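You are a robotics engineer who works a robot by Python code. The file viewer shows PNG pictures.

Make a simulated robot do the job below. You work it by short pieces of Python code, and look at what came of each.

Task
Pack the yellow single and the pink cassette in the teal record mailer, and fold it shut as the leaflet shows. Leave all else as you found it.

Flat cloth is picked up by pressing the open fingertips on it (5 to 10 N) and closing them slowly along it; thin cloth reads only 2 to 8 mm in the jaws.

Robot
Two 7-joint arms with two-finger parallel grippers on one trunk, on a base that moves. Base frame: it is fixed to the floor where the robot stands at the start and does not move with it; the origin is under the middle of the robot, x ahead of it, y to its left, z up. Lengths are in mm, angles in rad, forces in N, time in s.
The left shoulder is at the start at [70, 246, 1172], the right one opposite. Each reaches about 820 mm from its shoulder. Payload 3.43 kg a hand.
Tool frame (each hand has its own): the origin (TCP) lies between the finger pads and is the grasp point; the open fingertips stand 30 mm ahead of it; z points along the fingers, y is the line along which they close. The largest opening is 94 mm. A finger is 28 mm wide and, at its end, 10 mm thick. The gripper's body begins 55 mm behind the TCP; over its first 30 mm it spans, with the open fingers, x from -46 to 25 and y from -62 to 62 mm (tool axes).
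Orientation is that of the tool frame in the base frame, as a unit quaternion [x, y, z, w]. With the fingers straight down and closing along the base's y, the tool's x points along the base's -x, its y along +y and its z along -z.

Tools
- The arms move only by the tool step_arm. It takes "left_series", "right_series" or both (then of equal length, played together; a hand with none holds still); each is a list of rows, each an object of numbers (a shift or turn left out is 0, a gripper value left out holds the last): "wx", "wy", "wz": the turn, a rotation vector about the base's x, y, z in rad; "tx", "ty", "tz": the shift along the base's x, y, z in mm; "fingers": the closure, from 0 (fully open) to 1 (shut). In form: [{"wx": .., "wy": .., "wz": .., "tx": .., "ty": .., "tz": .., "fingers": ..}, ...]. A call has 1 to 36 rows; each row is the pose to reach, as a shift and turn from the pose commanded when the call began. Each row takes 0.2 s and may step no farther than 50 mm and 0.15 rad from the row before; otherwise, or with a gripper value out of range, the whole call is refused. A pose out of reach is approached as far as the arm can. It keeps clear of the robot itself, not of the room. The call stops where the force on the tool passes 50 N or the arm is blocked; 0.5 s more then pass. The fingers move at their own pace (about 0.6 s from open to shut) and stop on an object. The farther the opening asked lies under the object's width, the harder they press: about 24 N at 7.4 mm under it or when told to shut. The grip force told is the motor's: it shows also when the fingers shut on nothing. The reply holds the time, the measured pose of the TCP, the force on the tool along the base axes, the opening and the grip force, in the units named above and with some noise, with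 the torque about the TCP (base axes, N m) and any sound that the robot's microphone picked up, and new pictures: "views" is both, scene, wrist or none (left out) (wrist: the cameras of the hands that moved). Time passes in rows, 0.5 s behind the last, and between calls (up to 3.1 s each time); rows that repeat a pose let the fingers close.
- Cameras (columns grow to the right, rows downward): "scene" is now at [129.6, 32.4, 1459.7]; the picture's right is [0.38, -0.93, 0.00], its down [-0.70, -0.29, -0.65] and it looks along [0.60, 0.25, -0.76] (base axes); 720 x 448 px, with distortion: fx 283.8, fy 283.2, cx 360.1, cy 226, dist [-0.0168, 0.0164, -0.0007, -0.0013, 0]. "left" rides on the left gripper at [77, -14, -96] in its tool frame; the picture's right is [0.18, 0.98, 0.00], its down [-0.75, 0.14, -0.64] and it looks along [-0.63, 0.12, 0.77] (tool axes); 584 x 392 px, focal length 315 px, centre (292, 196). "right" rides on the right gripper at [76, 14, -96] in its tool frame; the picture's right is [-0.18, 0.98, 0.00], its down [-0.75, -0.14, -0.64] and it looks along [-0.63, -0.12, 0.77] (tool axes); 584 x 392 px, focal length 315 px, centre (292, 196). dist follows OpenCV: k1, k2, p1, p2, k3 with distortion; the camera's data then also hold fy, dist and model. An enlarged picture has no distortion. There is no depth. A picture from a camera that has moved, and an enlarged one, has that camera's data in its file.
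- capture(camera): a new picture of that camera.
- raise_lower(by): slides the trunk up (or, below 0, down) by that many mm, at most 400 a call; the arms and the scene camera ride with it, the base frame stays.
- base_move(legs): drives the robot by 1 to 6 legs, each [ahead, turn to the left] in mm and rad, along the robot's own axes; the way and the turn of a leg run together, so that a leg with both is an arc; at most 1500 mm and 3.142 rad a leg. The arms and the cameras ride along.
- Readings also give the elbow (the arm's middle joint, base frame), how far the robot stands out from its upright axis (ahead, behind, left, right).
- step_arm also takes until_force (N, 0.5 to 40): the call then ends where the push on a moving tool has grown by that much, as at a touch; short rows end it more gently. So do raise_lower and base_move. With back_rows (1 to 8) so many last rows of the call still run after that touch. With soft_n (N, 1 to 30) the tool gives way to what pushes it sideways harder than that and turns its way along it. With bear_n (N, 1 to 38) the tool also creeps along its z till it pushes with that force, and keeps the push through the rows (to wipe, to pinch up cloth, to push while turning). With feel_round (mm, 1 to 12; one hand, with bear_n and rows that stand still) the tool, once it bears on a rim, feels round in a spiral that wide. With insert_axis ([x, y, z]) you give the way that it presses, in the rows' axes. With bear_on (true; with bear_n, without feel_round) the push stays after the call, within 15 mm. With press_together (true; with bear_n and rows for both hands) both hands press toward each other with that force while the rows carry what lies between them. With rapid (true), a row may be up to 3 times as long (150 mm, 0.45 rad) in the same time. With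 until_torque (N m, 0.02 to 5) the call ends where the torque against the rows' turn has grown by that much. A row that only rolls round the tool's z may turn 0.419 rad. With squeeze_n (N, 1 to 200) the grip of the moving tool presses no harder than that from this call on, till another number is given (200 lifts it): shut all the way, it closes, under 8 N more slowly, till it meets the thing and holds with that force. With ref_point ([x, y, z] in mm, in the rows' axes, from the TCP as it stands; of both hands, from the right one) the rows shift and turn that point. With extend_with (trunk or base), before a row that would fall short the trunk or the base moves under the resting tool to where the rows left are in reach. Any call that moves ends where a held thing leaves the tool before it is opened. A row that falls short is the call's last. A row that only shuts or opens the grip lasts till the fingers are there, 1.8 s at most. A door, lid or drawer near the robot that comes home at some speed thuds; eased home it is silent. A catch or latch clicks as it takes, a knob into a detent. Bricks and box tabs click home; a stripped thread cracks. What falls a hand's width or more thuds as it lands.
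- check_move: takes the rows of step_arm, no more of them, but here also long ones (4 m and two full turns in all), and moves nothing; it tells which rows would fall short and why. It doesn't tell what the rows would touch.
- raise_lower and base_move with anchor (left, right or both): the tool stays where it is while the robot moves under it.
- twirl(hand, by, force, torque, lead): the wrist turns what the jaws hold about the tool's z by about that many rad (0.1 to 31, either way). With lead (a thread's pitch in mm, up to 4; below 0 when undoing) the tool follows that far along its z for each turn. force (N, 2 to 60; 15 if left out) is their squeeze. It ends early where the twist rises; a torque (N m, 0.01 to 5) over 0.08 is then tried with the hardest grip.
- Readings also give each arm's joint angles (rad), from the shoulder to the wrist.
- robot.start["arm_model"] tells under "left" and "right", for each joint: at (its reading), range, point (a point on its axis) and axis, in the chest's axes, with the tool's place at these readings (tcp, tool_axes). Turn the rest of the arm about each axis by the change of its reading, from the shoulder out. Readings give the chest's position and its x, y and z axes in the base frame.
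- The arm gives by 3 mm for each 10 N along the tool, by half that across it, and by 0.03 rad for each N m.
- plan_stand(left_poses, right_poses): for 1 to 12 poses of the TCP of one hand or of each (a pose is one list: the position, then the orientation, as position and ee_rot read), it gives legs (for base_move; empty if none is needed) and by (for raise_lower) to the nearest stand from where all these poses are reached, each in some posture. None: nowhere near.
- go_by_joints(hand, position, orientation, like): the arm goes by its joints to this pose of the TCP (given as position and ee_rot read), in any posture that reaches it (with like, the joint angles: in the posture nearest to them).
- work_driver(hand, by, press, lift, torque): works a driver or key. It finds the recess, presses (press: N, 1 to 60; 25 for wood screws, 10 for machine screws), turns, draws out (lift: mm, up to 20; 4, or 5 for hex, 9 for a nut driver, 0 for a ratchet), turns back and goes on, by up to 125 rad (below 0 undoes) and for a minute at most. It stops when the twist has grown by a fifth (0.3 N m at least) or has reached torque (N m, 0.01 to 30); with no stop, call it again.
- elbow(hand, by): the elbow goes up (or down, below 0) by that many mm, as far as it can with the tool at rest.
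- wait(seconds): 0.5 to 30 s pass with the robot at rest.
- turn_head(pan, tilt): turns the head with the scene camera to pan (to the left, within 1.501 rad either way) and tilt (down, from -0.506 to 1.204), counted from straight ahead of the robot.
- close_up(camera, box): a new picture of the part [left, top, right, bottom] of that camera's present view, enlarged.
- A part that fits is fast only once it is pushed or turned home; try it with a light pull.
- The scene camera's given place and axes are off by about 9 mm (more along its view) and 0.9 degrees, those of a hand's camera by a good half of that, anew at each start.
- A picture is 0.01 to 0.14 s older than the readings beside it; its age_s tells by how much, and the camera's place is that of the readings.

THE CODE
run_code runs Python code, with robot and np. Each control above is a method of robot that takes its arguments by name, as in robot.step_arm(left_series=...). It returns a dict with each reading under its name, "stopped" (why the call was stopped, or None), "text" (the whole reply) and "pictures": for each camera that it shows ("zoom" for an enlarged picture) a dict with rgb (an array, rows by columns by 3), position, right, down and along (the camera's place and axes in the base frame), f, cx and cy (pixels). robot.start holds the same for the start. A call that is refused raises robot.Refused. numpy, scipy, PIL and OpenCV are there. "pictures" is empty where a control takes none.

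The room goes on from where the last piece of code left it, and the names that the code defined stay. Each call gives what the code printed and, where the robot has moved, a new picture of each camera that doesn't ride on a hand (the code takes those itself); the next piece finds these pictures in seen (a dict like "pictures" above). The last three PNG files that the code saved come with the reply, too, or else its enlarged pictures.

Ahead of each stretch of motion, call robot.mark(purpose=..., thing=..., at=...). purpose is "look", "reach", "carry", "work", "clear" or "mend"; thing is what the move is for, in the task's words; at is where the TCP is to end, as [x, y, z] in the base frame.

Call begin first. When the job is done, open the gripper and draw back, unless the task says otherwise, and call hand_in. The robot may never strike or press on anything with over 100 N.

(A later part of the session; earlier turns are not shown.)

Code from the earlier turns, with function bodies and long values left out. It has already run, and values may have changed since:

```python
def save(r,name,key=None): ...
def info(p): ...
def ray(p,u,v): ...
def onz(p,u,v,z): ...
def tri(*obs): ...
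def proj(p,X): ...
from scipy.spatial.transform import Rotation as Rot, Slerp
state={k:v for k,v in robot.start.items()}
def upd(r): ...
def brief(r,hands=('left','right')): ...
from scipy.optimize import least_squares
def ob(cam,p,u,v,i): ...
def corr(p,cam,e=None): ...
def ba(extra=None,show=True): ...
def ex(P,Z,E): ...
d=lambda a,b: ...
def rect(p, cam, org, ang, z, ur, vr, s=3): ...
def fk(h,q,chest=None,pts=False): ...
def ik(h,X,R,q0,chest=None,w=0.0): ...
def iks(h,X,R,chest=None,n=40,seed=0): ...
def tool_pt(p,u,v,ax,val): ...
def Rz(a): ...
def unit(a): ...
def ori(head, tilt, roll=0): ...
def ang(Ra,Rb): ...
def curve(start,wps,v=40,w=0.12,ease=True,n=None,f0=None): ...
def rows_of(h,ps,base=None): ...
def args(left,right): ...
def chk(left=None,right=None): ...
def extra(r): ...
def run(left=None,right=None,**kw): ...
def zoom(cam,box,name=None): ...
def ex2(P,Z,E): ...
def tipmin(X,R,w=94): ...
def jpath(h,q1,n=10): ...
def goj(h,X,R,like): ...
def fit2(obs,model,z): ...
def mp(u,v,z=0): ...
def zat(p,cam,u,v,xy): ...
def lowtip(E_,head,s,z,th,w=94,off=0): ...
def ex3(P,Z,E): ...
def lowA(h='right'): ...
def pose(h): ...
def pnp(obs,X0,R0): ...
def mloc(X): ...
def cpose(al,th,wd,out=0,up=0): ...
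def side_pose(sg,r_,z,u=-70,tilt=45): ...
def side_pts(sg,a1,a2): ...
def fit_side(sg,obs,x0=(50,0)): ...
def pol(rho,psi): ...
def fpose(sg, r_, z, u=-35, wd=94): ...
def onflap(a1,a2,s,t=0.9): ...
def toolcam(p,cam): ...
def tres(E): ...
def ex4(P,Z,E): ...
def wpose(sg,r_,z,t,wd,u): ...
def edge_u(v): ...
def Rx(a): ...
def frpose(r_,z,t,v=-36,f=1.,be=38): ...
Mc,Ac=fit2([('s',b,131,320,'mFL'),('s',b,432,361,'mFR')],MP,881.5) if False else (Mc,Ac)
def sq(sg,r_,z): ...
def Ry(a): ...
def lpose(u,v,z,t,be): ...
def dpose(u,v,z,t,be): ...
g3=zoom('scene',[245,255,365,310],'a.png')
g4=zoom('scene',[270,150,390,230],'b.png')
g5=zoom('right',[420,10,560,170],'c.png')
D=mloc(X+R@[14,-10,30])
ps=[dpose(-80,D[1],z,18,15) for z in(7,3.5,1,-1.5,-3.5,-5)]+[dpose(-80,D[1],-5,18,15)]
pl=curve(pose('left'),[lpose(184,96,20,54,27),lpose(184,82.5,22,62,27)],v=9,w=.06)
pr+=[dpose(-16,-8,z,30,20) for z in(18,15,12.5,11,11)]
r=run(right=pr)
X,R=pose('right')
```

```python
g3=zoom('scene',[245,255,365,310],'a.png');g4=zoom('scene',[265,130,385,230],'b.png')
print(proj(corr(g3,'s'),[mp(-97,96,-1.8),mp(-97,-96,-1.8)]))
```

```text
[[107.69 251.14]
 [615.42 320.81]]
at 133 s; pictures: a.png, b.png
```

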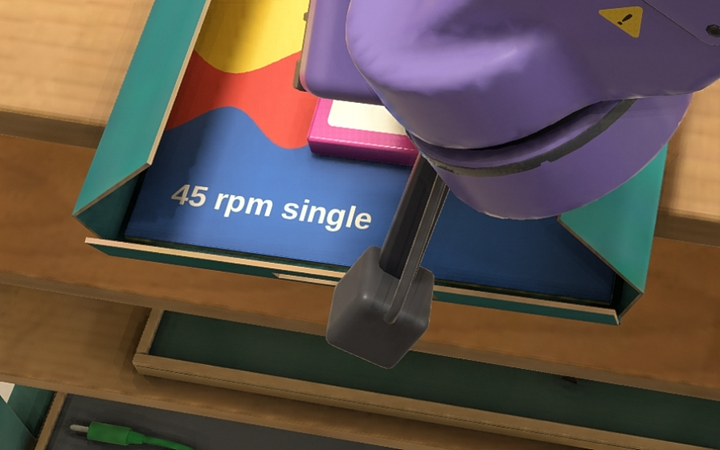

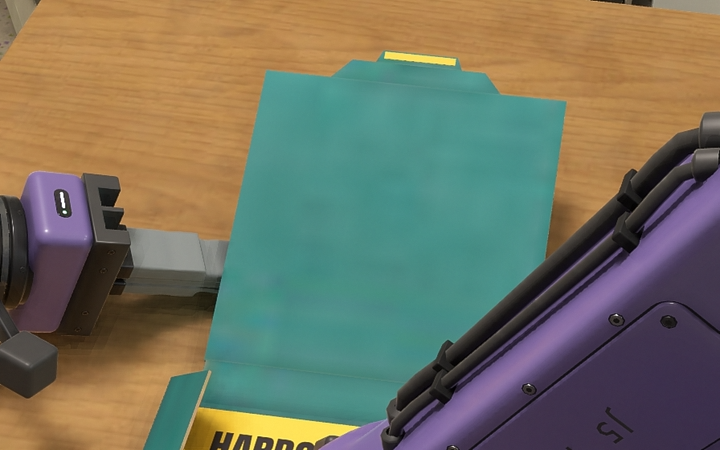

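```python
def lidpt(al,t1,s,off=0.9):
    a,b=np.radians(al),np.radians(t1)
    return np.array([96.5+28.3*np.cos(b)+s*np.cos(a)+off*np.sin(a),0,-.9+28.3*np.sin(b)+s*np.sin(a)-off*np.cos(a)]),np.array([-np.sin(a),0,np.cos(a)])
def lidpose(al,t1,s,vU,t,be,roll):
    Rm=ori(-90,t,-90)@Ry(-be)@Rz(roll+90)     # in the mailer frame
    Cp,n=lidpt(al,t1,s);cs=[Rm@np.array([x,y,30.]) for x in(-14,14) for y in(-10,10)]
    v0=vU-min(c[1] for c in cs) if roll>-89 else vU-(Rm@[14,-10,30])[1]
    cand=list(cs)
    for c in cs:
        d_=(96.5-v0-c[1])/(-Rm[1,2]) if Rm[1,2]<-.05 else -1
        if 0<d_<27: cand.append(c-d_*Rm[:,2])
    cand=[c for c in cand if c[1]+v0<=96.6];c=max(cand,key=lambda c:c@n)
    X=Cp-c;X[1]=v0
    return mp(*X),Rz(Ac)@Rm
def hull(wd=0):
    pts=[[x,y,z] for x in(-46,-10,25) for y in(-max(46,wd/2+16),0,max(46,wd/2+16)) for z in(-55,-80)]+[[x,y,z] for x in(-38,0,32) for y in(-52,0,52) for z in(-85,-120)]
    pts+=[[48*np.cos(a),48*np.sin(a),z] for a in np.linspace(0,6.28,9)[:-1] for z in(-135,-190,-235)]+[[77+x,y,-96+z] for x in(-22,22) for y in(-36,36) for z in(-22,22)]
    pts+=[[x,y,z] for x in(-15.5,15.5) for y in(-wd/2-16,wd/2+16) for z in(3,-40)]
    return np.array(pts,float)
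def lidclear(X,R,al,t1,side):
    p=np.array([mloc(X+R@q) for q in hull()]);o,n=lidpt(al,t1,0,0);e=np.array([np.cos(np.radians(al)),0,np.sin(np.radians(al))])
    s=(p-o)@e;h=(p-o)@n*side;ds=np.maximum(0,np.maximum(-s,s-np.where(abs(p[:,1])<60,220,197)));dv=np.maximum(0,abs(p[:,1])-96.5)
    return round(float(np.where((ds==0)&(dv==0),h,np.sqrt(h**2+ds**2+dv**2)).min()))
S1=[(30,20,60,83,62,25,-90),(48,31,66,83,62,21,-90),(68,42,78,83,62,12,-90),(88,53,94,83,60,2,-90),(102,58,112,76,54,-10,-80),(115,61,126,66,45,-19,-64),(127,64,124,58,35,-23,-48)]
S2=[(140,70,122,56,24,-21,-32),(155,77.5,122,56,12,-15,-15),(168,84,122,56,3,-8,-3),(176,88,122,56,0,-4,0)]
q=np.array(state['left_joint angles']);Xr,Rr=pose('right')
for x in S1+S2:
    X,R=lidpose(*x);q,e,el=ik('left',X,R,q)
    hl=X+hull()@R.T;hr=Xr+hull()@Rr.T
    print(x[0],mloc(X).round(),'ik',round(e,3),q,'clear L',lidclear(X,R,x[0],x[1],-1),'R',lidclear(Xr,Rr,x[0],x[1],1),'hands',round(np.linalg.norm(hl[:,None]-hr[None],axis=2).min()))
pl=curve(pose('left'),[lidpose(*x) for x in S1],v=16,w=.09);print(len(pl));chk(left=pl)
```

```text
30 [183. 117.  38.] ik 0.0 [ 1.26  0.37  1.64  0.59 -0.15 -1.23  0.06] clear L 11 R 131 hands 136
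48 [174. 117.  62.] ik 0.0 [ 1.31  0.39  1.63  0.63 -0.13 -1.32  0.15] clear L 11 R 127 hands 136
68 [158. 116.  89.] ik 0.0 [ 1.37  0.33  1.63  0.5  -0.05 -1.62  0.29] clear L 9 R 123 hands 145
88 [131. 114. 114.] ik 0.0 [ 1.42  0.33  1.62  0.5   0.01 -1.87  0.45] clear L 7 R 113 hands 157
102 [106. 109. 159.] ik 0.0 [ 1.52  0.25  1.63  0.42  0.11 -2.25  0.56] clear L 9 R 90 hands 139
115 [ 84.  99. 153.] ik 0.0 [ 1.54  0.23  1.62  0.49  0.09 -2.43  0.47] clear L 15 R 64 hands 116
127 [ 62.  88. 142.] ik 0.0 [ 1.55  0.3   1.61  0.73 -0.05 -2.38  0.32] clear L 20 R 25 hands 96
140 [ 39.  83. 128.] ik 0.0 [ 1.54  0.42  1.63  1.05 -0.3  -2.24  0.14] clear L 23 R -25 hands 68
155 [ 13.  77. 106.] ik 0.0 [ 1.5   0.53  1.66  1.36 -0.6  -2.12  0.  ] clear L 26 R -80 hands 46
168 [-5. 72. 82.] ik 0.0 [ 1.45  0.59  1.67  1.58 -0.85 -2.05 -0.08] clear L 27 R -122 hands 20
176 [-12.  70.  66.] ik 0.0 [ 1.41  0.61  1.67  1.68 -0.99 -2.   -0.1 ] clear L 28 R -189 hands 15
19
CHECK: every row is in reach
at 133 s; pictures: scene
```

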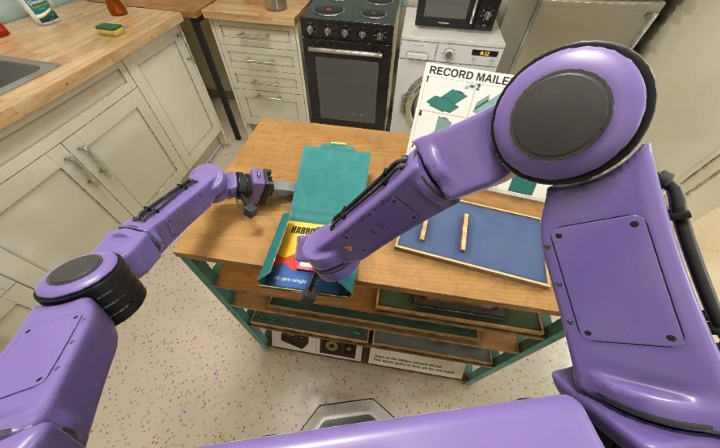

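```python
S1=[(30,20,60,83,62,26,-90),(48,31,66,83,62,23,-90),(68,42,77,83,62,15,-90),(88,53,92,83,60,5,-90),(102,58,110,77,54,-5,-80)]
pl=curve(pose('left'),[lidpose(*x) for x in S1],v=15,w=.09)
if chk(left=pl):
    robot.mark(purpose='work',thing='lid of the mailer',at=pl[-1][0].round().tolist());r=run(left=pl)
print(r['right_wrist_force'])
a=save(robot.capture(camera='left'),'a.png');b=zoom('scene',[205,130,405,320],'b.png');c=save(robot.capture(camera='right'),'c.png')
```

```text
CHECK: every row is in reach
t 136.3 stopped None
left [627.6, 257.0, 1024.4] [0.112, 0.883, -0.456, -0.008] F [1.3, 0.2, 0.8] T [0.01, 0.0, -0.02] w 0.0 g 19.2 
   q [1.52, 0.387, 1.532, 0.66, 0.024, -1.951, 0.419] elb [318.0, 402.1, 1156.1]
  >> left joints allow a turn about the tool's z of: [3.665, -2.793]
[1.4, -0.5, 10.8]
at 136 s; pictures: scene, a.png, b.png, c.png
```

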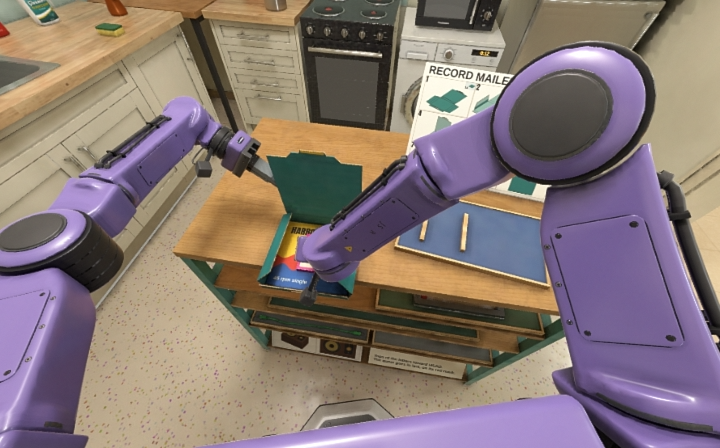

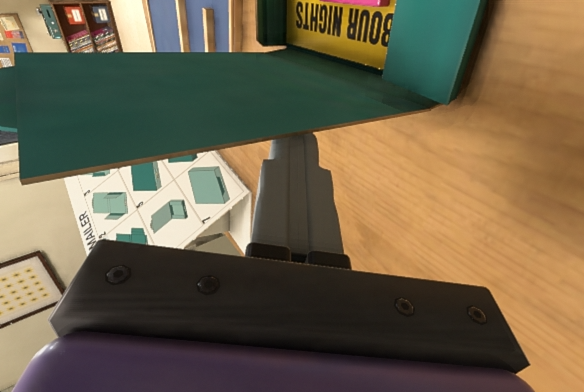

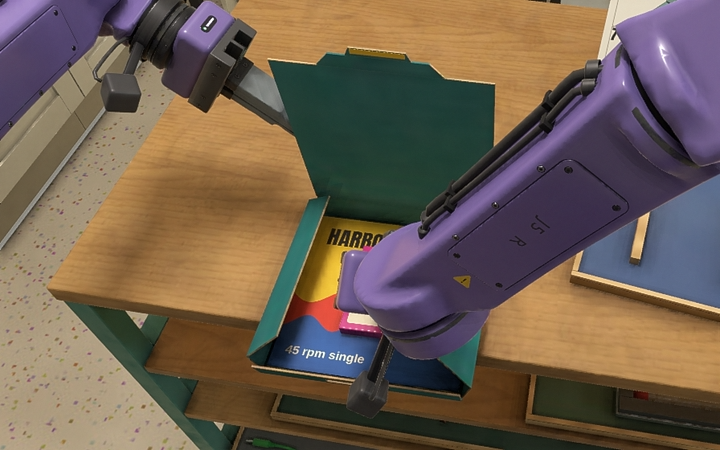

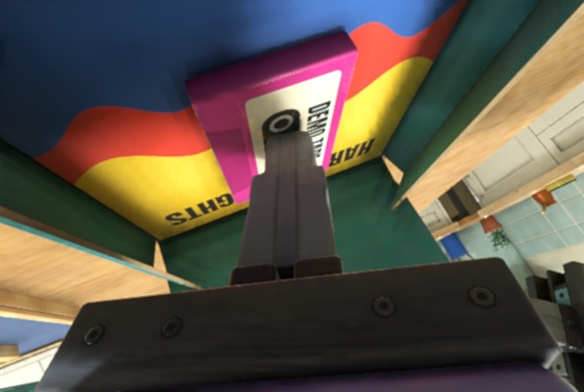

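```python
def fit_lid(obs,x0=(100,55)):
    def pt(x,s,v):
        p,_=lidpt(x[0],x[1],s,0);return mp(p[0],v,p[2])
    f=lambda x:np.concatenate([(proj(corr(p,cam),pt(x,s,v_))[0]-[u,v])/(p['f']*.002) for cam,p,u,v,s,v_ in obs])
    s=least_squares(f,x0);print('lid, back wall',s.x,'res',s.fun.round(1));return s.x
fit_lid([('s',b,268,60,196.5,96.5),('s',b,495,84,196.5,-96.5),('l',a,21,182,196.5,96.5),('l',a,14,54,196.5,-96.5)])
print(mloc(tri((corr(b,'s'),268,60),(corr(a,'l'),21,182))[0]),mloc(tri((corr(b,'s'),495,84),(corr(a,'l'),14,54))[0]))
X,R=pose('left');print([mloc(X+R@[x,y,30]) for x in(-14,14) for y in(-10,10)])
S1b=[(113,61,124,66,46,-16,-66),(123,62,124,59,38,-21,-53)]
pl=curve(pose('left'),[lidpose(*x) for x in S1b],v=15,w=.09)
if chk(left=pl): r=run(left=pl)
print(r['right_wrist_force'])
a=save(robot.capture(camera='left'),'a.png');b=zoom('scene',[205,130,405,320],'b.png');c=save(robot.capture(camera='right'),'c.png')
```

```text
lid, back wall [95.39 84.08] res [-2.2  1.  -2.8  0.8 -1.   0.5  2.5 -0.3]
[ 82.13  94.14 223.3 ] [ 81.45 -99.51 223.9 ]
[array([117.36,  76.03, 134.57]), array([120.76,  87.34, 118.43]), array([ 89.87,  80.77, 132.1 ]), array([ 93.28,  92.09, 115.96])]
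CHECK: every row is in reach
t 138.5 stopped None
left [588.4, 242.0, 1027.3] [0.368, 0.855, -0.36, -0.066] F [1.6, 1.1, 1.7] T [-0.01, 0.05, -0.04] w 0.0 g 18.8 
   q [1.566, 0.312, 1.548, 0.707, -0.007, -2.311, 0.304] elb [326.4, 379.8, 1174.7]
  >> left joints allow a turn about the tool's z of: [3.84, -2.967]
[-0.3, -0.1, 9.2]
at 139 s; pictures: scene, a.png, b.png, c.png
```

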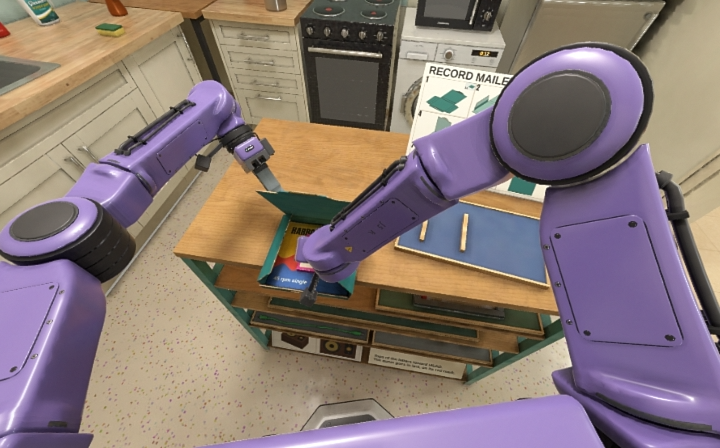

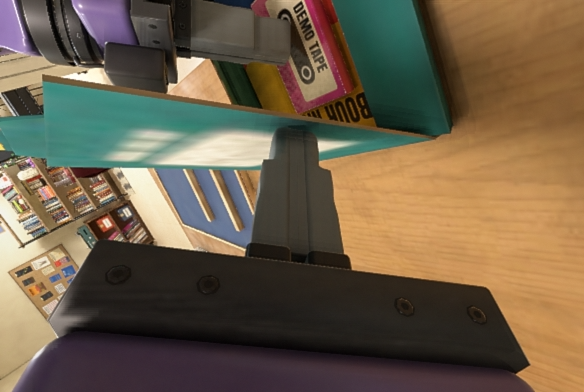

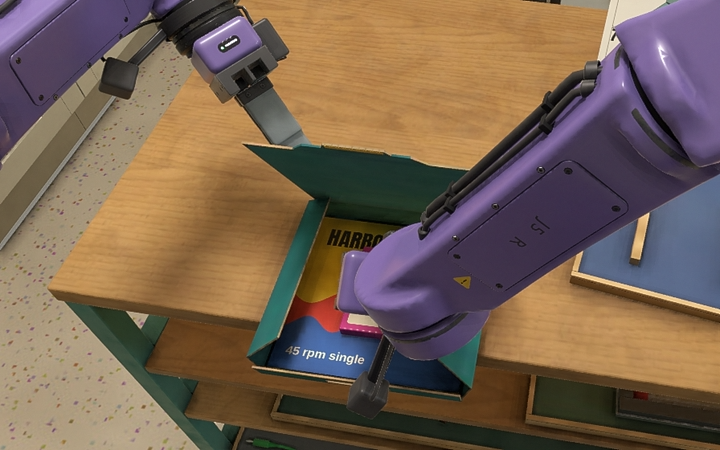

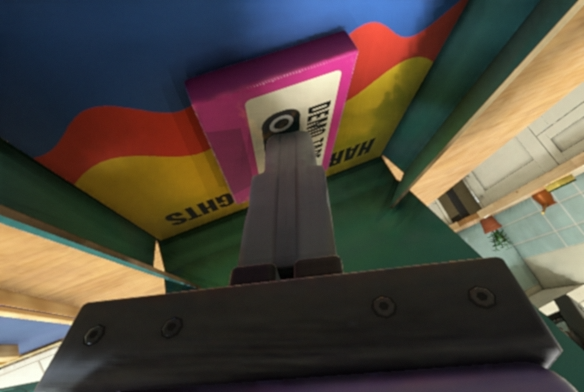

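```python
print(mloc(tri((corr(b,'s'),244,144),(corr(a,'l'),42,75))[0]))
fit_lid([('s',b,244,144,196.5,96.5),('l',a,42,75,196.5,96.5),('l',a,46,166,196.5,-96.5)],(120,65))
g5=zoom('left',[340,70,480,164],'a.png');g6=zoom('right',[340,110,470,240],'b.png');g3=zoom('scene',[255,195,325,255],'c.png')
r=upd(robot.wait(seconds=.6));print(r['left_mean force'],r['right_mean force'])
```

```text
[  2.34  92.25 203.2 ]
lid, back wall [114.7  113.63] res [-4.  -0.6 -1.1  0.   4.  -0.1]
[1.26, 0.9, 2.23] [0.37, -0.44, 9.94]
at 139 s; pictures: scene, a.png, b.png, c.png
```

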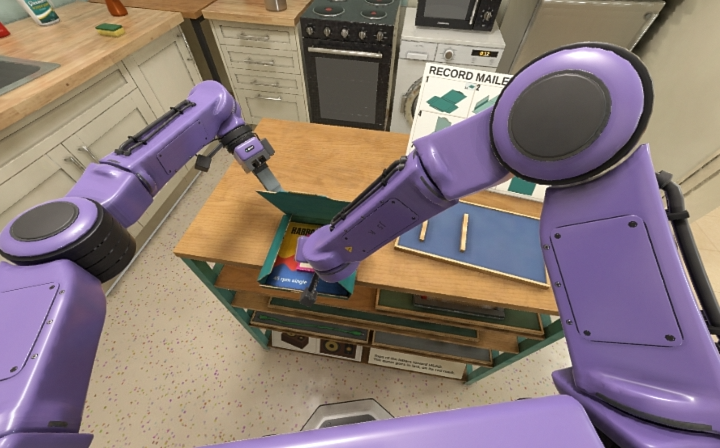

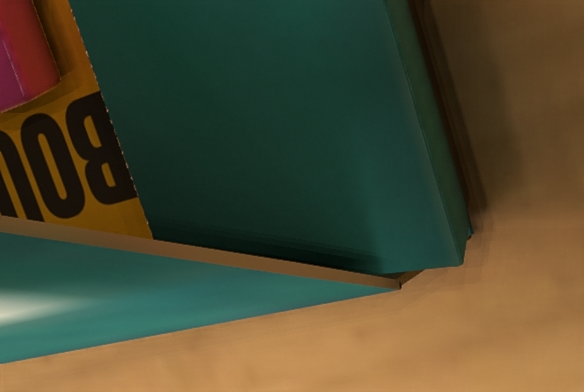

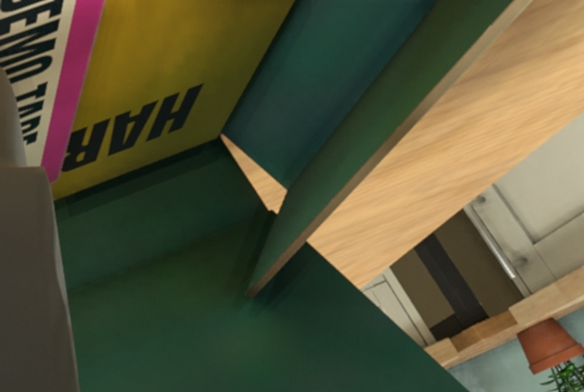

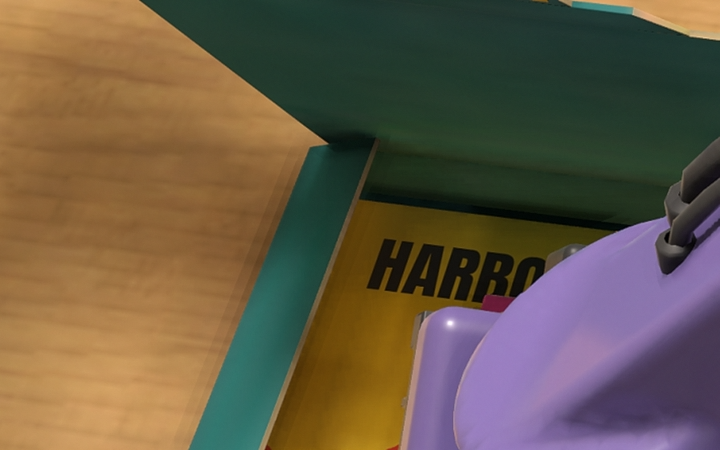

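```python
print('crease L',mloc(tri((corr(g5,'l'),400,287),(corr(g6,'r'),273,212))[0]),'flap tip',mloc(tri((corr(g3,'s'),377,138),(corr(g6,'r'),251,298))[0]))
X,R=pose('right');dz=np.array([0,0,3.5])
w=[dpose(-24,-9,27,30,20),dpose(-85,-16,42,28,16),frpose(14,46,27,v=-55,be=13)[:2],frpose(14,28,27,v=-80,be=13)[:2],frpose(8,13,27,v=-82,be=13)[:2]]
pr=curve((X,R),[(p+dz,q_) for p,q_ in w],v=22)
print([mloc(p[0]+p[1]@[-14,-10,30]).round().tolist() for p in pr])
if chk(right=pr):
    robot.mark(purpose='clear',thing='pink cassette',at=pr[-1][0].round().tolist());r=run(right=pr)
X,R=pose('right');print(mloc(X+R@[-14,-10,30])+[96.5,0,.9],r['left_wrist_force'])
a=save(robot.capture(camera='left'),'a.png');b=zoom('scene',[225,170,405,320],'b.png');c=save(robot.capture(camera='right'),'c.png')
```

```text
crease L [94.14 94.08 27.8 ] flap tip [82.45 71.44 48.6 ]
[[6.0, -8.0, 36.0], [-2.0, -9.0, 46.0], [-21.0, -11.0, 53.0], [-44.0, -14.0, 58.0], [-64.0, -17.0, 59.0], [-86.0, -27.0, 57.0], [-104.0, -42.0, 53.0], [-111.0, -58.0, 47.0], [-111.0, -77.0, 35.0], [-108.0, -82.0, 23.0], [-105.0, -82.0, 16.0]]
CHECK: every row is in reach
t 141.7 stopped None
right [381.6, 78.6, 914.3] [-0.009, 0.968, 0.104, 0.229] F [0.0, -0.1, 0.2] T [0.02, -0.01, -0.03] w 0.0 g 17.1 
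   q [2.449, -0.175, 0.817, 2.318, 0.932, 0.77, -0.534] elb [342.7, -107.0, 1378.1]
  >> right joints allow a turn about the tool's z of: [6.109, -0.349]
[ -7.86 -81.56  12.22] [0.2, 0.1, 1.2]
at 142 s; pictures: scene, a.png, b.png, c.png
```

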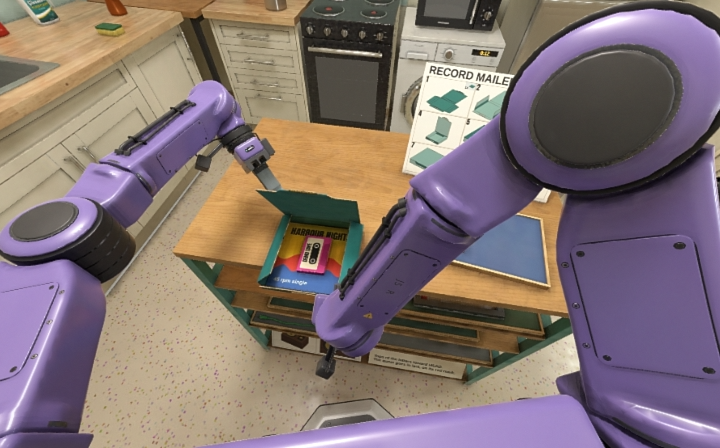

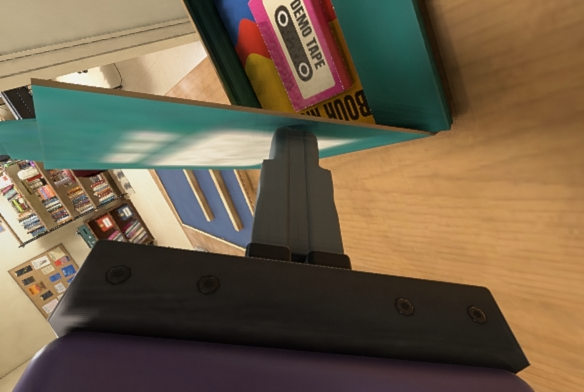

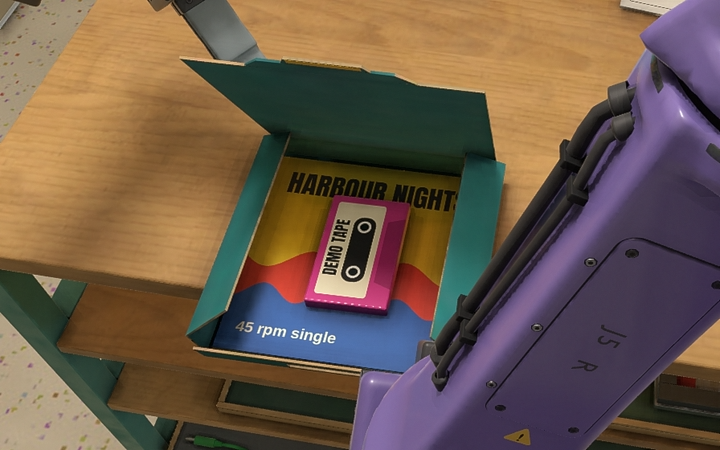

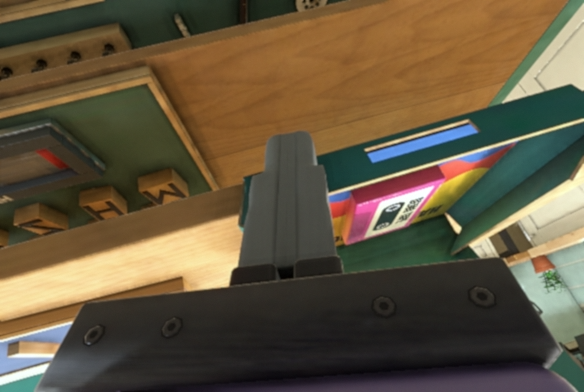

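```python
X,R=pose('left');cs=[mloc(X+R@[x,y,30]) for x in(-14,14) for y in(-10,10)];print(np.round(cs))
n_=lidpt(118,90,0)[1];c=max(cs,key=lambda c:c@n_);s0=np.hypot(c[0]-96.5,c[2]-27.4);print('s',s0,'alpha',np.degrees(np.arctan2(c[2]-27.4,c[0]-96.5)))
S2=[(128,87,s0,58,31,-22,-42),(141,86,s0,57,22,-20,-29),(155,86,s0+1,56,12,-15,-15),(166,88,s0+3,56,4,-9,-4),(174,89,s0+6,56,0,-4,0)]
Xr,Rr=pose('right')
for x in S2:
    X,R=lidpose(*x);hl=X+hull()@R.T;hr=Xr+hull()@Rr.T
    print(x[0],mloc(X).round(),'clear L',lidclear(X,R,x[0],x[1],-1),'R',lidclear(Xr,Rr,x[0],x[1],1),'hands',round(np.linalg.norm(hl[:,None]-hr[None],axis=2).min()))
pl=curve(pose('left'),[lidpose(*x) for x in S2],v=13,w=.09);print(len(pl));chk(left=pl)
```

```text
[[ 63.  61. 132.]
 [ 75.  71. 119.]
 [ 43.  79. 128.]
 [ 54.  89. 115.]]
s 114.0294796480186 alpha 118.22717958003754
128 [ 55.  87. 138.] clear L 20 R 114 hands 207
141 [ 35.  83. 124.] clear L 23 R 66 hands 184
155 [ 15.  77. 104.] clear L 26 R 20 hands 156
166 [-0. 73. 85.] clear L 27 R 30 hands 118
174 [-10.  70.  70.] clear L 28 R 20 hands 97
14
CHECK: every row is in reach
at 142 s; pictures: scene
```

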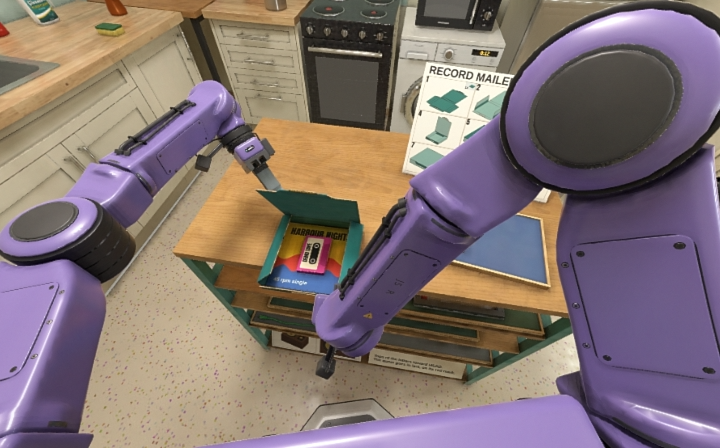

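```python
pl=curve(pose('left'),[lidpose(*x) for x in S2[:3]],v=12,w=.09)
robot.mark(purpose='work',thing='lid of the mailer',at=lidpose(*S2[-1])[0].round().tolist());r=run(left=pl)
print(r['right_wrist_force'])
a=save(robot.capture(camera='left'),'a.png');b=zoom('scene',[225,190,405,320],'b.png');c=save(robot.capture(camera='right'),'c.png')
```

```text
t 144.1 stopped None
left [534.7, 227.2, 986.4] [0.627, 0.762, -0.157, -0.043] F [0.2, 0.4, 0.6] T [-0.01, -0.01, -0.01] w 0.0 g 18.8 
   q [1.513, 0.52, 1.627, 1.356, -0.606, -2.087, -0.026] elb [295.9, 431.3, 1163.1]
  >> left joints allow a turn about the tool's z of: [3.491, -4.189]
[-0.2, -0.1, -0.1]
at 144 s; pictures: scene, a.png, b.png, c.png
```

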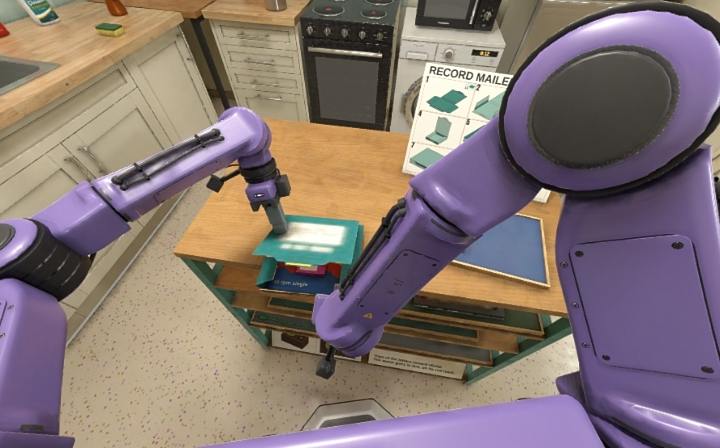

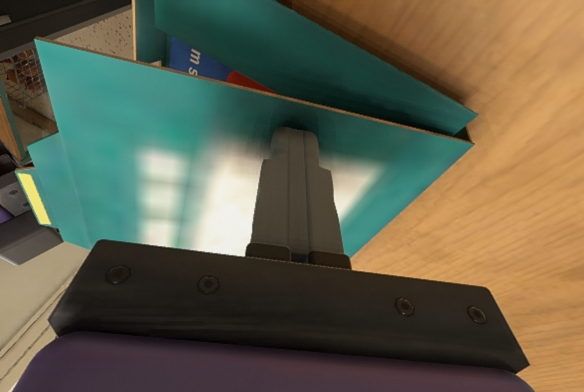

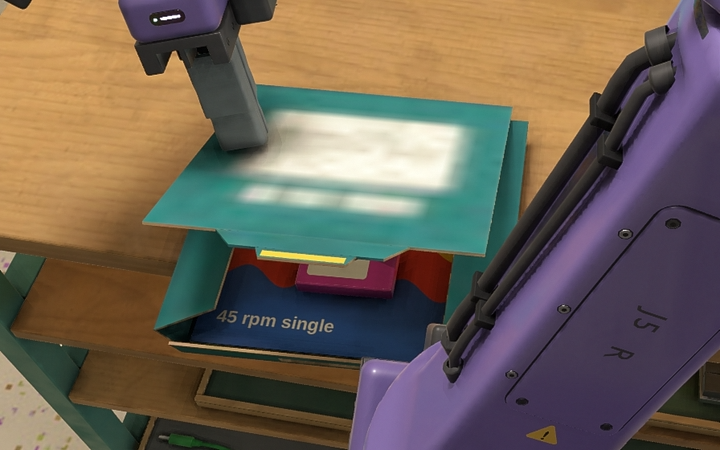

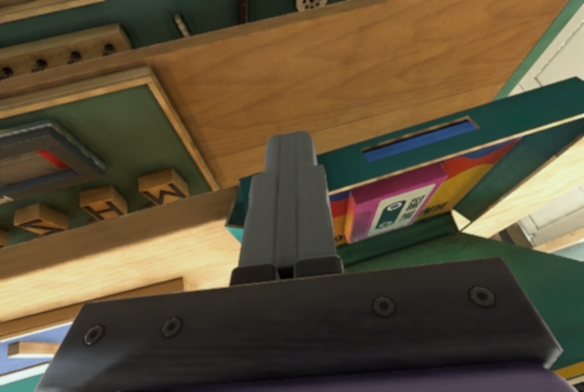

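```python
g3=zoom('scene',[245,255,325,305],'a.png');g5=zoom('left',[400,70,520,170],'b.png');g6=zoom('right',[430,50,584,250],'c.png')
print(proj(corr(g3,'s'),[mp(-97,96,-1.8)]),proj(corr(g6,'r'),[mp(-97,96,-1.8)]))
print('lid FL',mloc(tri((corr(b,'s'),143,222),(corr(a,'l'),34,39))[0]))
```

```text
[[162.71 289.49]] [[550.04  73.26]]
lid FL [-82.82  92.46 115.5 ]
at 144 s; pictures: a.png, b.png, c.png
```

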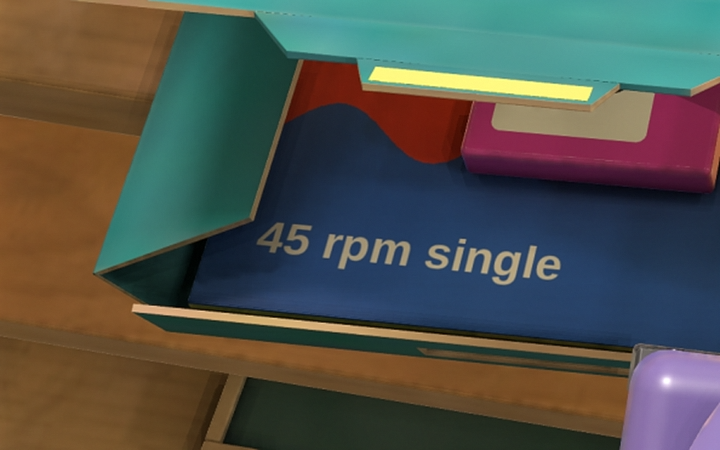

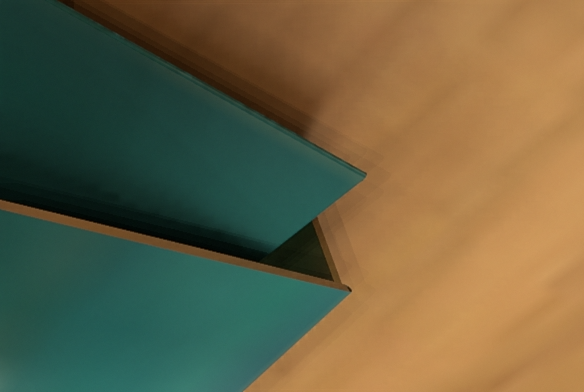

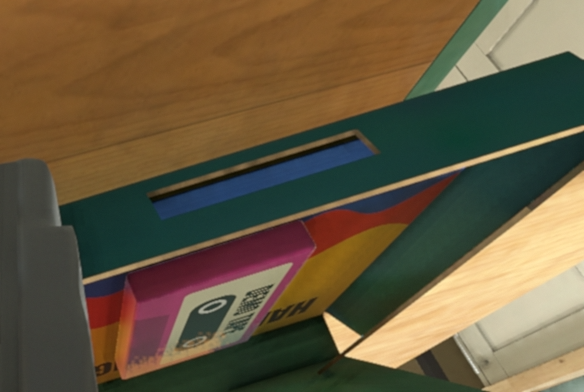

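```python
PAR=dict(x=Mc[0],y=Mc[1],a=Ac,fw=74,l1=70,l2=80,r1=70,r2=80,bw=80,al=155,ga=0,ta=0)
def d2(a): a=np.radians(a);return np.array([np.cos(a),np.sin(a)])
def model(Q,name):
    k=name[0];hz=-.9
    if k in 'LR':   # ('L',s_flap or -wallfrac,u)
        sg=1 if k=='L' else -1;a1,a2=(Q['l1'],Q['l2']) if k=='L' else (Q['r1'],Q['r2'])
        p=25*d2(a1)+name[1]*d2(a1+a2);l=[name[2],sg*(96.5+p[0]),hz+p[1]]
    elif k=='F':    # ('F',radius,v,outer offset)
        p=name[1]*d2(Q['fw'])+name[3]*d2(Q['fw']-90);l=[-96.5-p[0],name[2],hz+p[1]]
    elif k=='D':    # ('D',s along lid+tab,v,outer offset)
        s=name[1];p=28.3*d2(Q['bw'])+min(s,196.3)*d2(Q['al']);an=Q['al']
        if s>196.3: an+=Q['ga'];p=p+min(s-196.3,14)*d2(an)
        if s>210.3: an+=Q['ta'];p=p+(s-210.3)*d2(an)
        p=p+name[3]*d2(an-90);l=[96.5+p[0],name[2],hz+p[1]]
    else: l=name[1:]
    return np.array([Q['x'],Q['y'],881.5])+Rz(Q['a'])@np.array(l,float)
def fitall(obs,free,sd=None,apply=True):
    global Mc,Ac
    sd0=dict(x=10,y=10,a=5);sd0.update(sd or {});x0=np.array([PAR[k] for k in free],float)
    def f(x):
        Q=dict(PAR);Q.update(zip(free,x));res=[]
        for cam,p,u,v,nm in obs:
            X=model(Q,nm);q=corr(p,cam);dist=np.linalg.norm(X-q['position'])
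            res+=list((proj(q,X)[0]-[u,v])/p['f']*dist/(1. if cam=='s' else 1.3))
        return np.r_[res,(x-x0)/np.array([sd0.get(k,40) for k in free])]
    s=least_squares(f,x0);print({k:round(float(v),1) for k,v in zip(free,s.x)},'res mm',s.fun[:2*len(obs)].round(1))
    if apply: PAR.update(zip(free,s.x));Mc=np.array([PAR['x'],PAR['y'],881.5]);Ac=PAR['a']
fitall([('s',g3,166,331,('F',0,95.7,.9)),('s',g3,133,308,('F',26.3,95.7,0)),('s',g3,95,273,('L',0,-95)),('s',g3,253,220,('L',40,-83)),
 ('s',b,143,222,('D',196.3,96.5,0)),('s',b,486,254,('D',196.3,-96.5,0)),('s',b,511,107,('D',0,-96.5,.9)),('s',b,527,122,('R',0,95)),
 ('l',a,34,39,('D',196.3,96.5,0)),('l',g5,351,290,('D',0,96.5,.9)),('l',g5,366,175,('L',0,95)),('r',g6,568,52,('F',0,95.7,.9)),('r',g6,359,130,('F',5,30,.9)),('r',g6,148,196,('F',5,-30,.9))],
 ['x','y','a','fw','l1','l2','r1','bw','al'])
print('edge u',edge_u(96),edge_u(0),edge_u(-96));X,R=pose('left');print([mloc(X+R@[x,y,30]) for x in(-14,14) for y in(-10,10)])
X,R=pose('right');print(mloc(X+R@[-14,-10,30]))
```

```text
{'x': 508.6, 'y': 152.1, 'a': 0.1, 'fw': 74.9, 'l1': 63.4, 'l2': 97.1, 'r1': 61.1, 'bw': 77.3, 'al': 153.1} res mm [ 0.1 -0.2 -0.3 -0.2  0.5  0.8 -0.2  0.2 -0.5 -0.2 -1.9 -0.   0.2  0.6 -0.5  1.   0.1 -0.2  0.9 -0.3  0.1 -0.1 -1.3 -0.  -1.6 -0.1 -1.3 -0.5]
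edge u -35.25230675400906 -41.40052081348704 -47.54873487296502
[array([11.89, 54.52, 81.05]), array([30.74, 57.78, 75.19]), array([ 6.05, 81.65, 77.37]), array([24.89, 84.92, 71.51])]
[-101.02  -77.36   10.78]
at 144 s; pictures: none, as the robot has not moved
```

```python
S3=[(163,82,111,55,5,-9,-6),(172,86,114,55,0,-4,0),(180,90,117,55,0,0,0)]
pl=curve(pose('left'),[lidpose(*x) for x in S3],v=9,w=.08)
if chk(left=pl): r=run(left=pl+[pl[-1]]*2)
print(r['right_wrist_force'])
X,R=pose('left');print([mloc(X+R@[x,y,30]) for x in(-14,14) for y in(-10,10)])
a=save(robot.capture(camera='left'),'a.png');b=zoom('scene',[235,200,395,320],'b.png');c=save(robot.capture(camera='right'),'c.png')
```

```text
CHECK: every row is in reach
t 146.3 stopped None
left [497.0, 221.4, 939.1] [0.706, 0.708, -0.001, 0.001] F [3.1, -0.2, 3.5] T [-0.03, -0.09, 0.0] w 0.0 g 18.4 
   q [1.407, 0.665, 1.632, 1.775, -1.1, -1.89, -0.072] elb [267.9, 467.1, 1137.8]
  >> left joints allow a turn about the tool's z of: [3.316, -4.363]
[-1.2, 0.4, -0.2]
[array([-21.06,  56.03,  27.84]), array([-1.06, 56.05, 27.84]), array([-21.09,  84.03,  27.76]), array([-1.09, 84.05, 27.76])]
at 146 s; pictures: scene, a.png, b.png, c.png
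```

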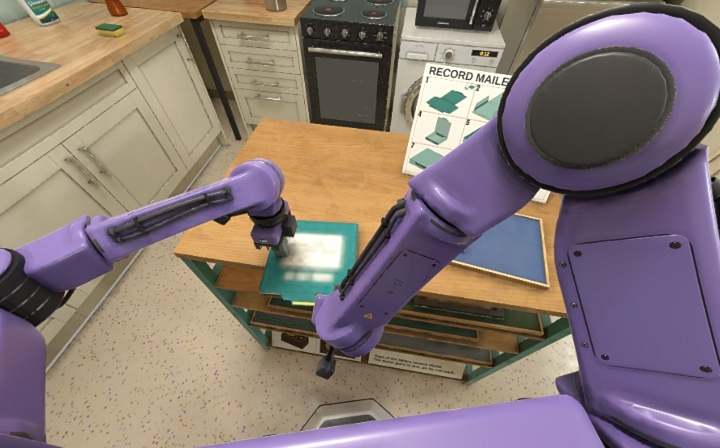

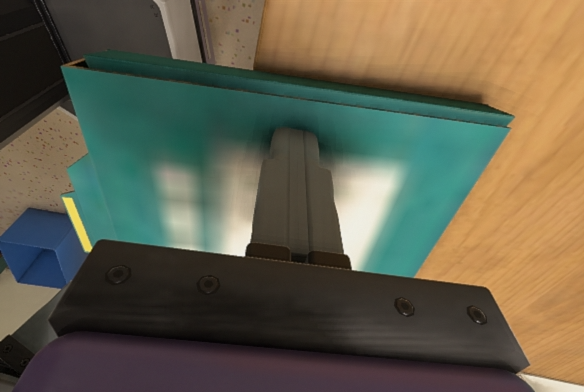

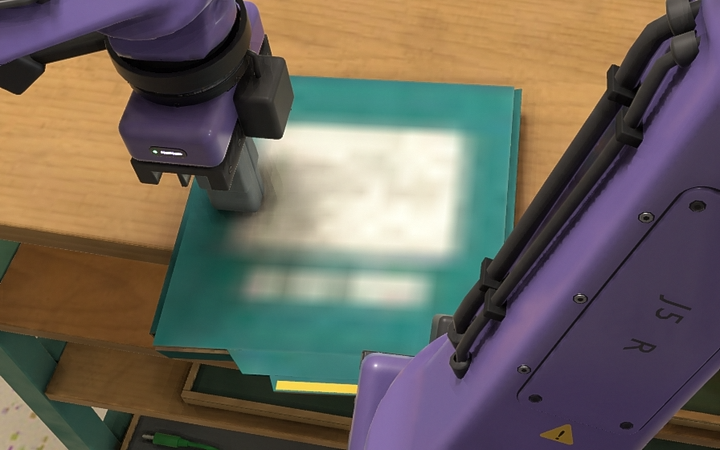

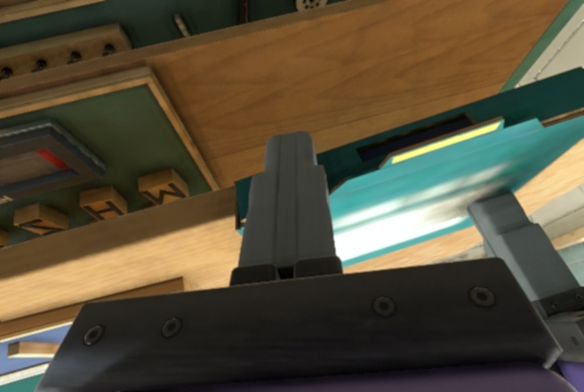

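```python
g5=zoom('left',[40,30,160,110],'a.png');g7=zoom('left',[450,80,550,147],'b.png');g3=zoom('scene',[250,268,330,318],'c.png')
```

```text
at 146 s; pictures: a.png, b.png, c.png
```

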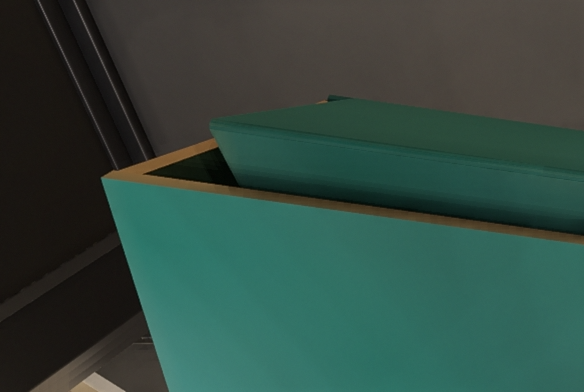

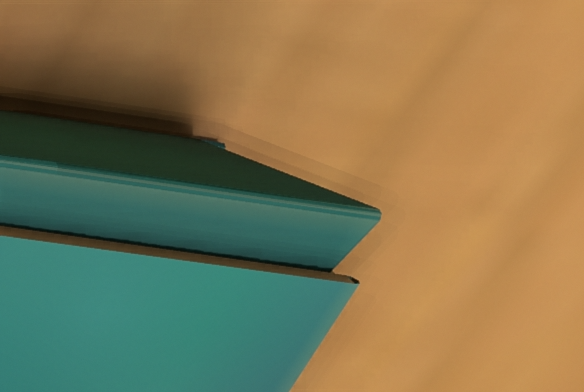

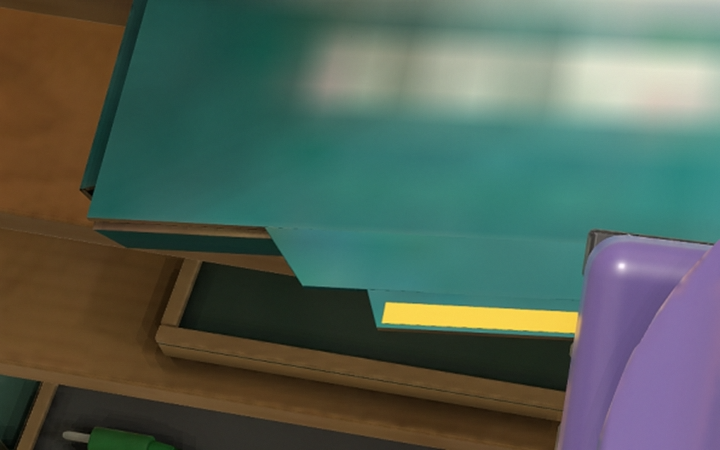

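```python
PAR.update(al=180,bw=90,l2=110,r2=110)
fitall([('s',g3,88,218,('D',196.3,96.5,.9)),('s',g3,93,229,('F',26.3,95.7,.9)),('s',g3,127,248,('F',0,95.7,.9)),('s',g3,80,190,('L',0,-95)),
 ('s',g3,302,286,('D',210.3,43,.9)),('s',g3,376,327,('D',219.3,24,.9)),('s',g3,267,228,('D',196.3,54,.9)),
 ('s',b,514,86,('D',0,-96.5,.9)),('s',b,521,90,('R',0,95)),
 ('l',g5,102,178,('D',196.3,96.5,.9)),('l',g5,210,124,('L',0,-95)),('l',g5,329,96,('F',0,96.5,.9)),('l',g7,381,211,('L',0,95)),('l',g7,358,283,('D',0,96.5,.9)),('l',g7,222,143,('B',96.5,96.5,-1.8))],
 ['x','y','a','fw','l1','r1','bw','al','ga','ta'],sd=dict(ga=3,ta=3))
print('edge u',edge_u(96),edge_u(0),edge_u(-96));X,R=pose('left');print([mloc(X+R@[x,y,30]) for x in(-14,14) for y in(-10,10)])
X,R=pose('right');print(mloc(X+R@[-14,-10,30]))
```

```text
{'x': 505.7, 'y': 153.0, 'a': 2.9, 'fw': 74.0, 'l1': 79.4, 'r1': 79.2, 'bw': 96.3, 'al': 180.3, 'ga': -0.2, 'ta': -0.1} res mm [ 0.5 -0.2  0.4  0.1  0.5 -0.8  0.8  0.3  0.2 -0.1  0.1  0.1  0.5 -0.3 -0.   1.6 -0.1  0.6 -0.2 -0.1 -0.5 -0.3 -0.6 -0.6  0.9 -0.   0.8  0.3  0.2
 -0.9]
edge u -27.678190769224187 -38.57601566224502 -49.47384055526584
[array([-15.41,  55.86,  27.84]), array([ 4.57, 54.9 , 27.84]), array([-14.07,  83.83,  27.76]), array([ 5.91, 82.87, 27.76])]
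[-101.74  -72.94   10.56]
at 146 s; pictures: none, as the robot has not moved
```

```python
X,R=pose('left')
for uv in[(293,95),(270,137),(262,57),(240,120)]:
    o,dd=ray(corr(b,'s'),*uv)
    print([ (R.T@(o+dd*(xx-o[0])/dd[0]-X)).round() for xx in(X[0]-18,X[0]+18)])
def hpose(uB,zA,wd=94,v=-76,tl=10):
    # uB: u of the front finger's pad edge; zA: height of the rear finger's pad edge
    Rm=Ry(-tl)@ori(90,0,0);s=np.sign(Rm[0,1]);A=Rm@[0,s*wd/2,30];B=Rm@[0,-s*wd/2,30]
    return mp(uB-B[0],v,zA-A[2]),Rz(Ac)@Rm,1-wd/94
h=hpose(-108,28);print(h[1][:,2],h[1][:,0],[mloc(h[0]+h[1]@[0,y,30]) for y in(-47,47)])
Xr,Rr=pose('right');Rm_=Slerp([0,1],Rot.from_matrix([Rr,h[1]]))
pr=[(Xr,Rr,1.)]+curve((Xr,Rr),[(Xr+Rz(Ac)@[-6,-8,32],Rm_(.12).as_matrix(),1.),(hpose(-112,62,v=-82)[0]+[-18,0,0],Rm_(.75).as_matrix(),.35),hpose(-109,50),hpose(-108.5,33)],v=20,w=.14,f0=1.)
Xl,Rl=pose('left');pl=[(Xl+Rz(Ac)@[u,0,-.3],Rl,None) for u in(2,3.8)]
print(len(pr),[round(tipmin(p[0],p[1],94*(1-p[2]))-881.5) for p in pr]);chk(left=pl,right=pr)
```

```text
[array([ -61.,  -18., -107.]), array([-45.,  18., -59.])]
[array([-42., -18., -68.]), array([-24.,  18., -15.])]
[array([ -50.,  -18., -136.]), array([-33.,  18., -91.])]
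[array([-28., -18., -81.]), array([ -8.,  18., -30.])]
[ 0.17  0.01 -0.98] [ 0.05 -1.   -0.  ] [array([-15.43, -76.  ,  28.  ]), array([-108.  ,  -76.  ,   11.68])]
16 [-2, 6, 23, 32, 37, 42, 44, 45, 46, 46, 46, 44, 40, 34, 23, 15]
CHECK: right hand would fall short: row 14, 15, 16 (row 14: joint 7 at its end (1 is at the shoulder); short by 10.0 mm and 0.175 rad; another posture of the arm reaches the last pose; with extend_with the robot looks for a place from which the rows are in reach)
at 146 s; pictures: scene
```

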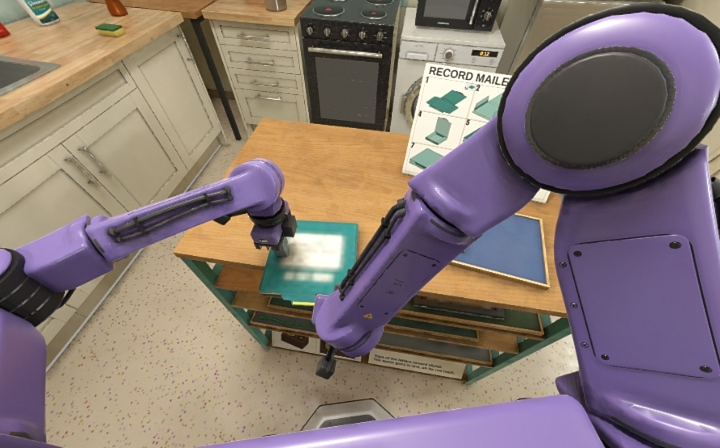

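```python
def hpose(uB,zA,wd=94,v=-76,tl=10,hd=90):
    Rm=Ry(-tl)@ori(hd,0,0);s=np.sign(Rm[0,1]);A=Rm@[0,s*wd/2,30];B=Rm@[0,-s*wd/2,30]
    return mp(uB-B[0],v,zA-A[2]),Rz(Ac)@Rm,1-wd/94
for hd in(90,-90):
    print(hd)
    for o in sorted(iks('right',*hpose(-108,28,hd=hd)[:2],n=40),key=lambda o:(o[1][5]>0,o[2][2])): print('  ',round(o[0],2),o[1],o[2].round())
print(state['right_joint angles'])
```

```text
90
   0.16 [ 0.78  0.3   2.09  2.02 -1.26 -2.7   1.01] [ 385. -236.  985.]
   0.23 [ 0.82  0.32  2.06  2.02 -1.27 -2.64  0.98] [ 392. -239.  994.]
   0.39 [ 0.93  0.37  1.97  2.02 -1.3  -2.47  0.93] [ 409. -249. 1018.]
   0.4 [ 0.94  0.37  1.96  2.02 -1.3  -2.46  0.92] [ 409. -249. 1019.]
   0.22 [ 0.82  0.32  2.06  2.02 -0.32  2.64  1.94] [ 392. -239.  994.]
   0.37 [ 0.91  0.37  1.98  2.02 -0.11  2.49  2.12] [ 406. -247. 1015.]
   0.45 [0.98 0.39 1.93 2.02 0.01 2.41 2.22] [ 415. -252. 1029.]
   0.29 [1.44 0.45 1.52 2.02 0.64 1.88 2.71] [ 452. -260. 1139.]
   0.17 [ 2.54 -0.23  0.62  2.01  2.32  0.55  2.82] [ 320. -101. 1392.]
   0.16 [ 2.55 -0.24  0.61  2.01  2.33  0.55  2.81] [ 319.  -99. 1392.]
-90
   0.02 [ 0.72  0.26  2.15  2.02 -1.21 -2.84 -2.06] [ 372. -228.  971.]
   0.5 [ 1.88  0.35  1.13  2.02 -1.22 -1.41 -2.5 ] [ 447. -235. 1249.]
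   0.02 [ 2.46 -0.13  0.67  2.02 -0.75 -0.65 -2.98] [ 347. -125. 1383.]
   0.02 [ 2.58 -0.29  0.59  2.02 -0.4  -0.51  2.98] [ 306.  -88. 1394.]
   0.02 [ 2.58 -0.29  0.59  2.02 -0.4  -0.51  2.98] [ 306.  -88. 1394.]
   0.02 [ 2.58 -0.29  0.59  2.02 -0.4  -0.51  2.98] [ 306.  -88. 1394.]
   0.02 [ 2.58 -0.29  0.59  2.02 -0.4  -0.51  2.98] [ 306.  -88. 1394.]
   0.15 [ 0.78  0.3   2.1   2.02 -0.42  2.71 -1.3 ] [ 385. -235.  985.]
   0.29 [ 0.86  0.34  2.03  2.02 -0.22  2.57 -1.12] [ 398. -243. 1003.]
   0.48 [ 0.99  0.39  1.91  2.02  0.04  2.39 -0.9 ] [ 417. -253. 1033.]
   0.5 [ 1.12  0.43  1.8   2.02  0.23  2.24 -0.74] [ 431. -258. 1062.]
   0.5 [ 1.35  0.46  1.59  2.02  0.54  1.97 -0.5 ] [ 448. -261. 1118.]
   0.5 [ 1.48  0.45  1.48  2.02  0.69  1.84 -0.4 ] [ 453. -260. 1148.]
   0.5 [ 1.52  0.45  1.45  2.02  0.73  1.8  -0.37] [ 454. -258. 1159.]
   0.5 [ 1.79  0.39  1.21  2.02  1.02  1.51 -0.21] [ 452. -243. 1225.]
   0.5 [ 2.18  0.17  0.88  2.02  1.49  1.04 -0.07] [ 414. -192. 1325.]
   0.02 [ 2.64 -0.38  0.56  2.02  2.75  0.47 -0.61] [ 285.  -70. 1395.]
[2.442, -0.178, 0.813, 2.316, 0.923, 0.77, -0.527]
at 146 s; pictures: none, as the robot has not moved
```

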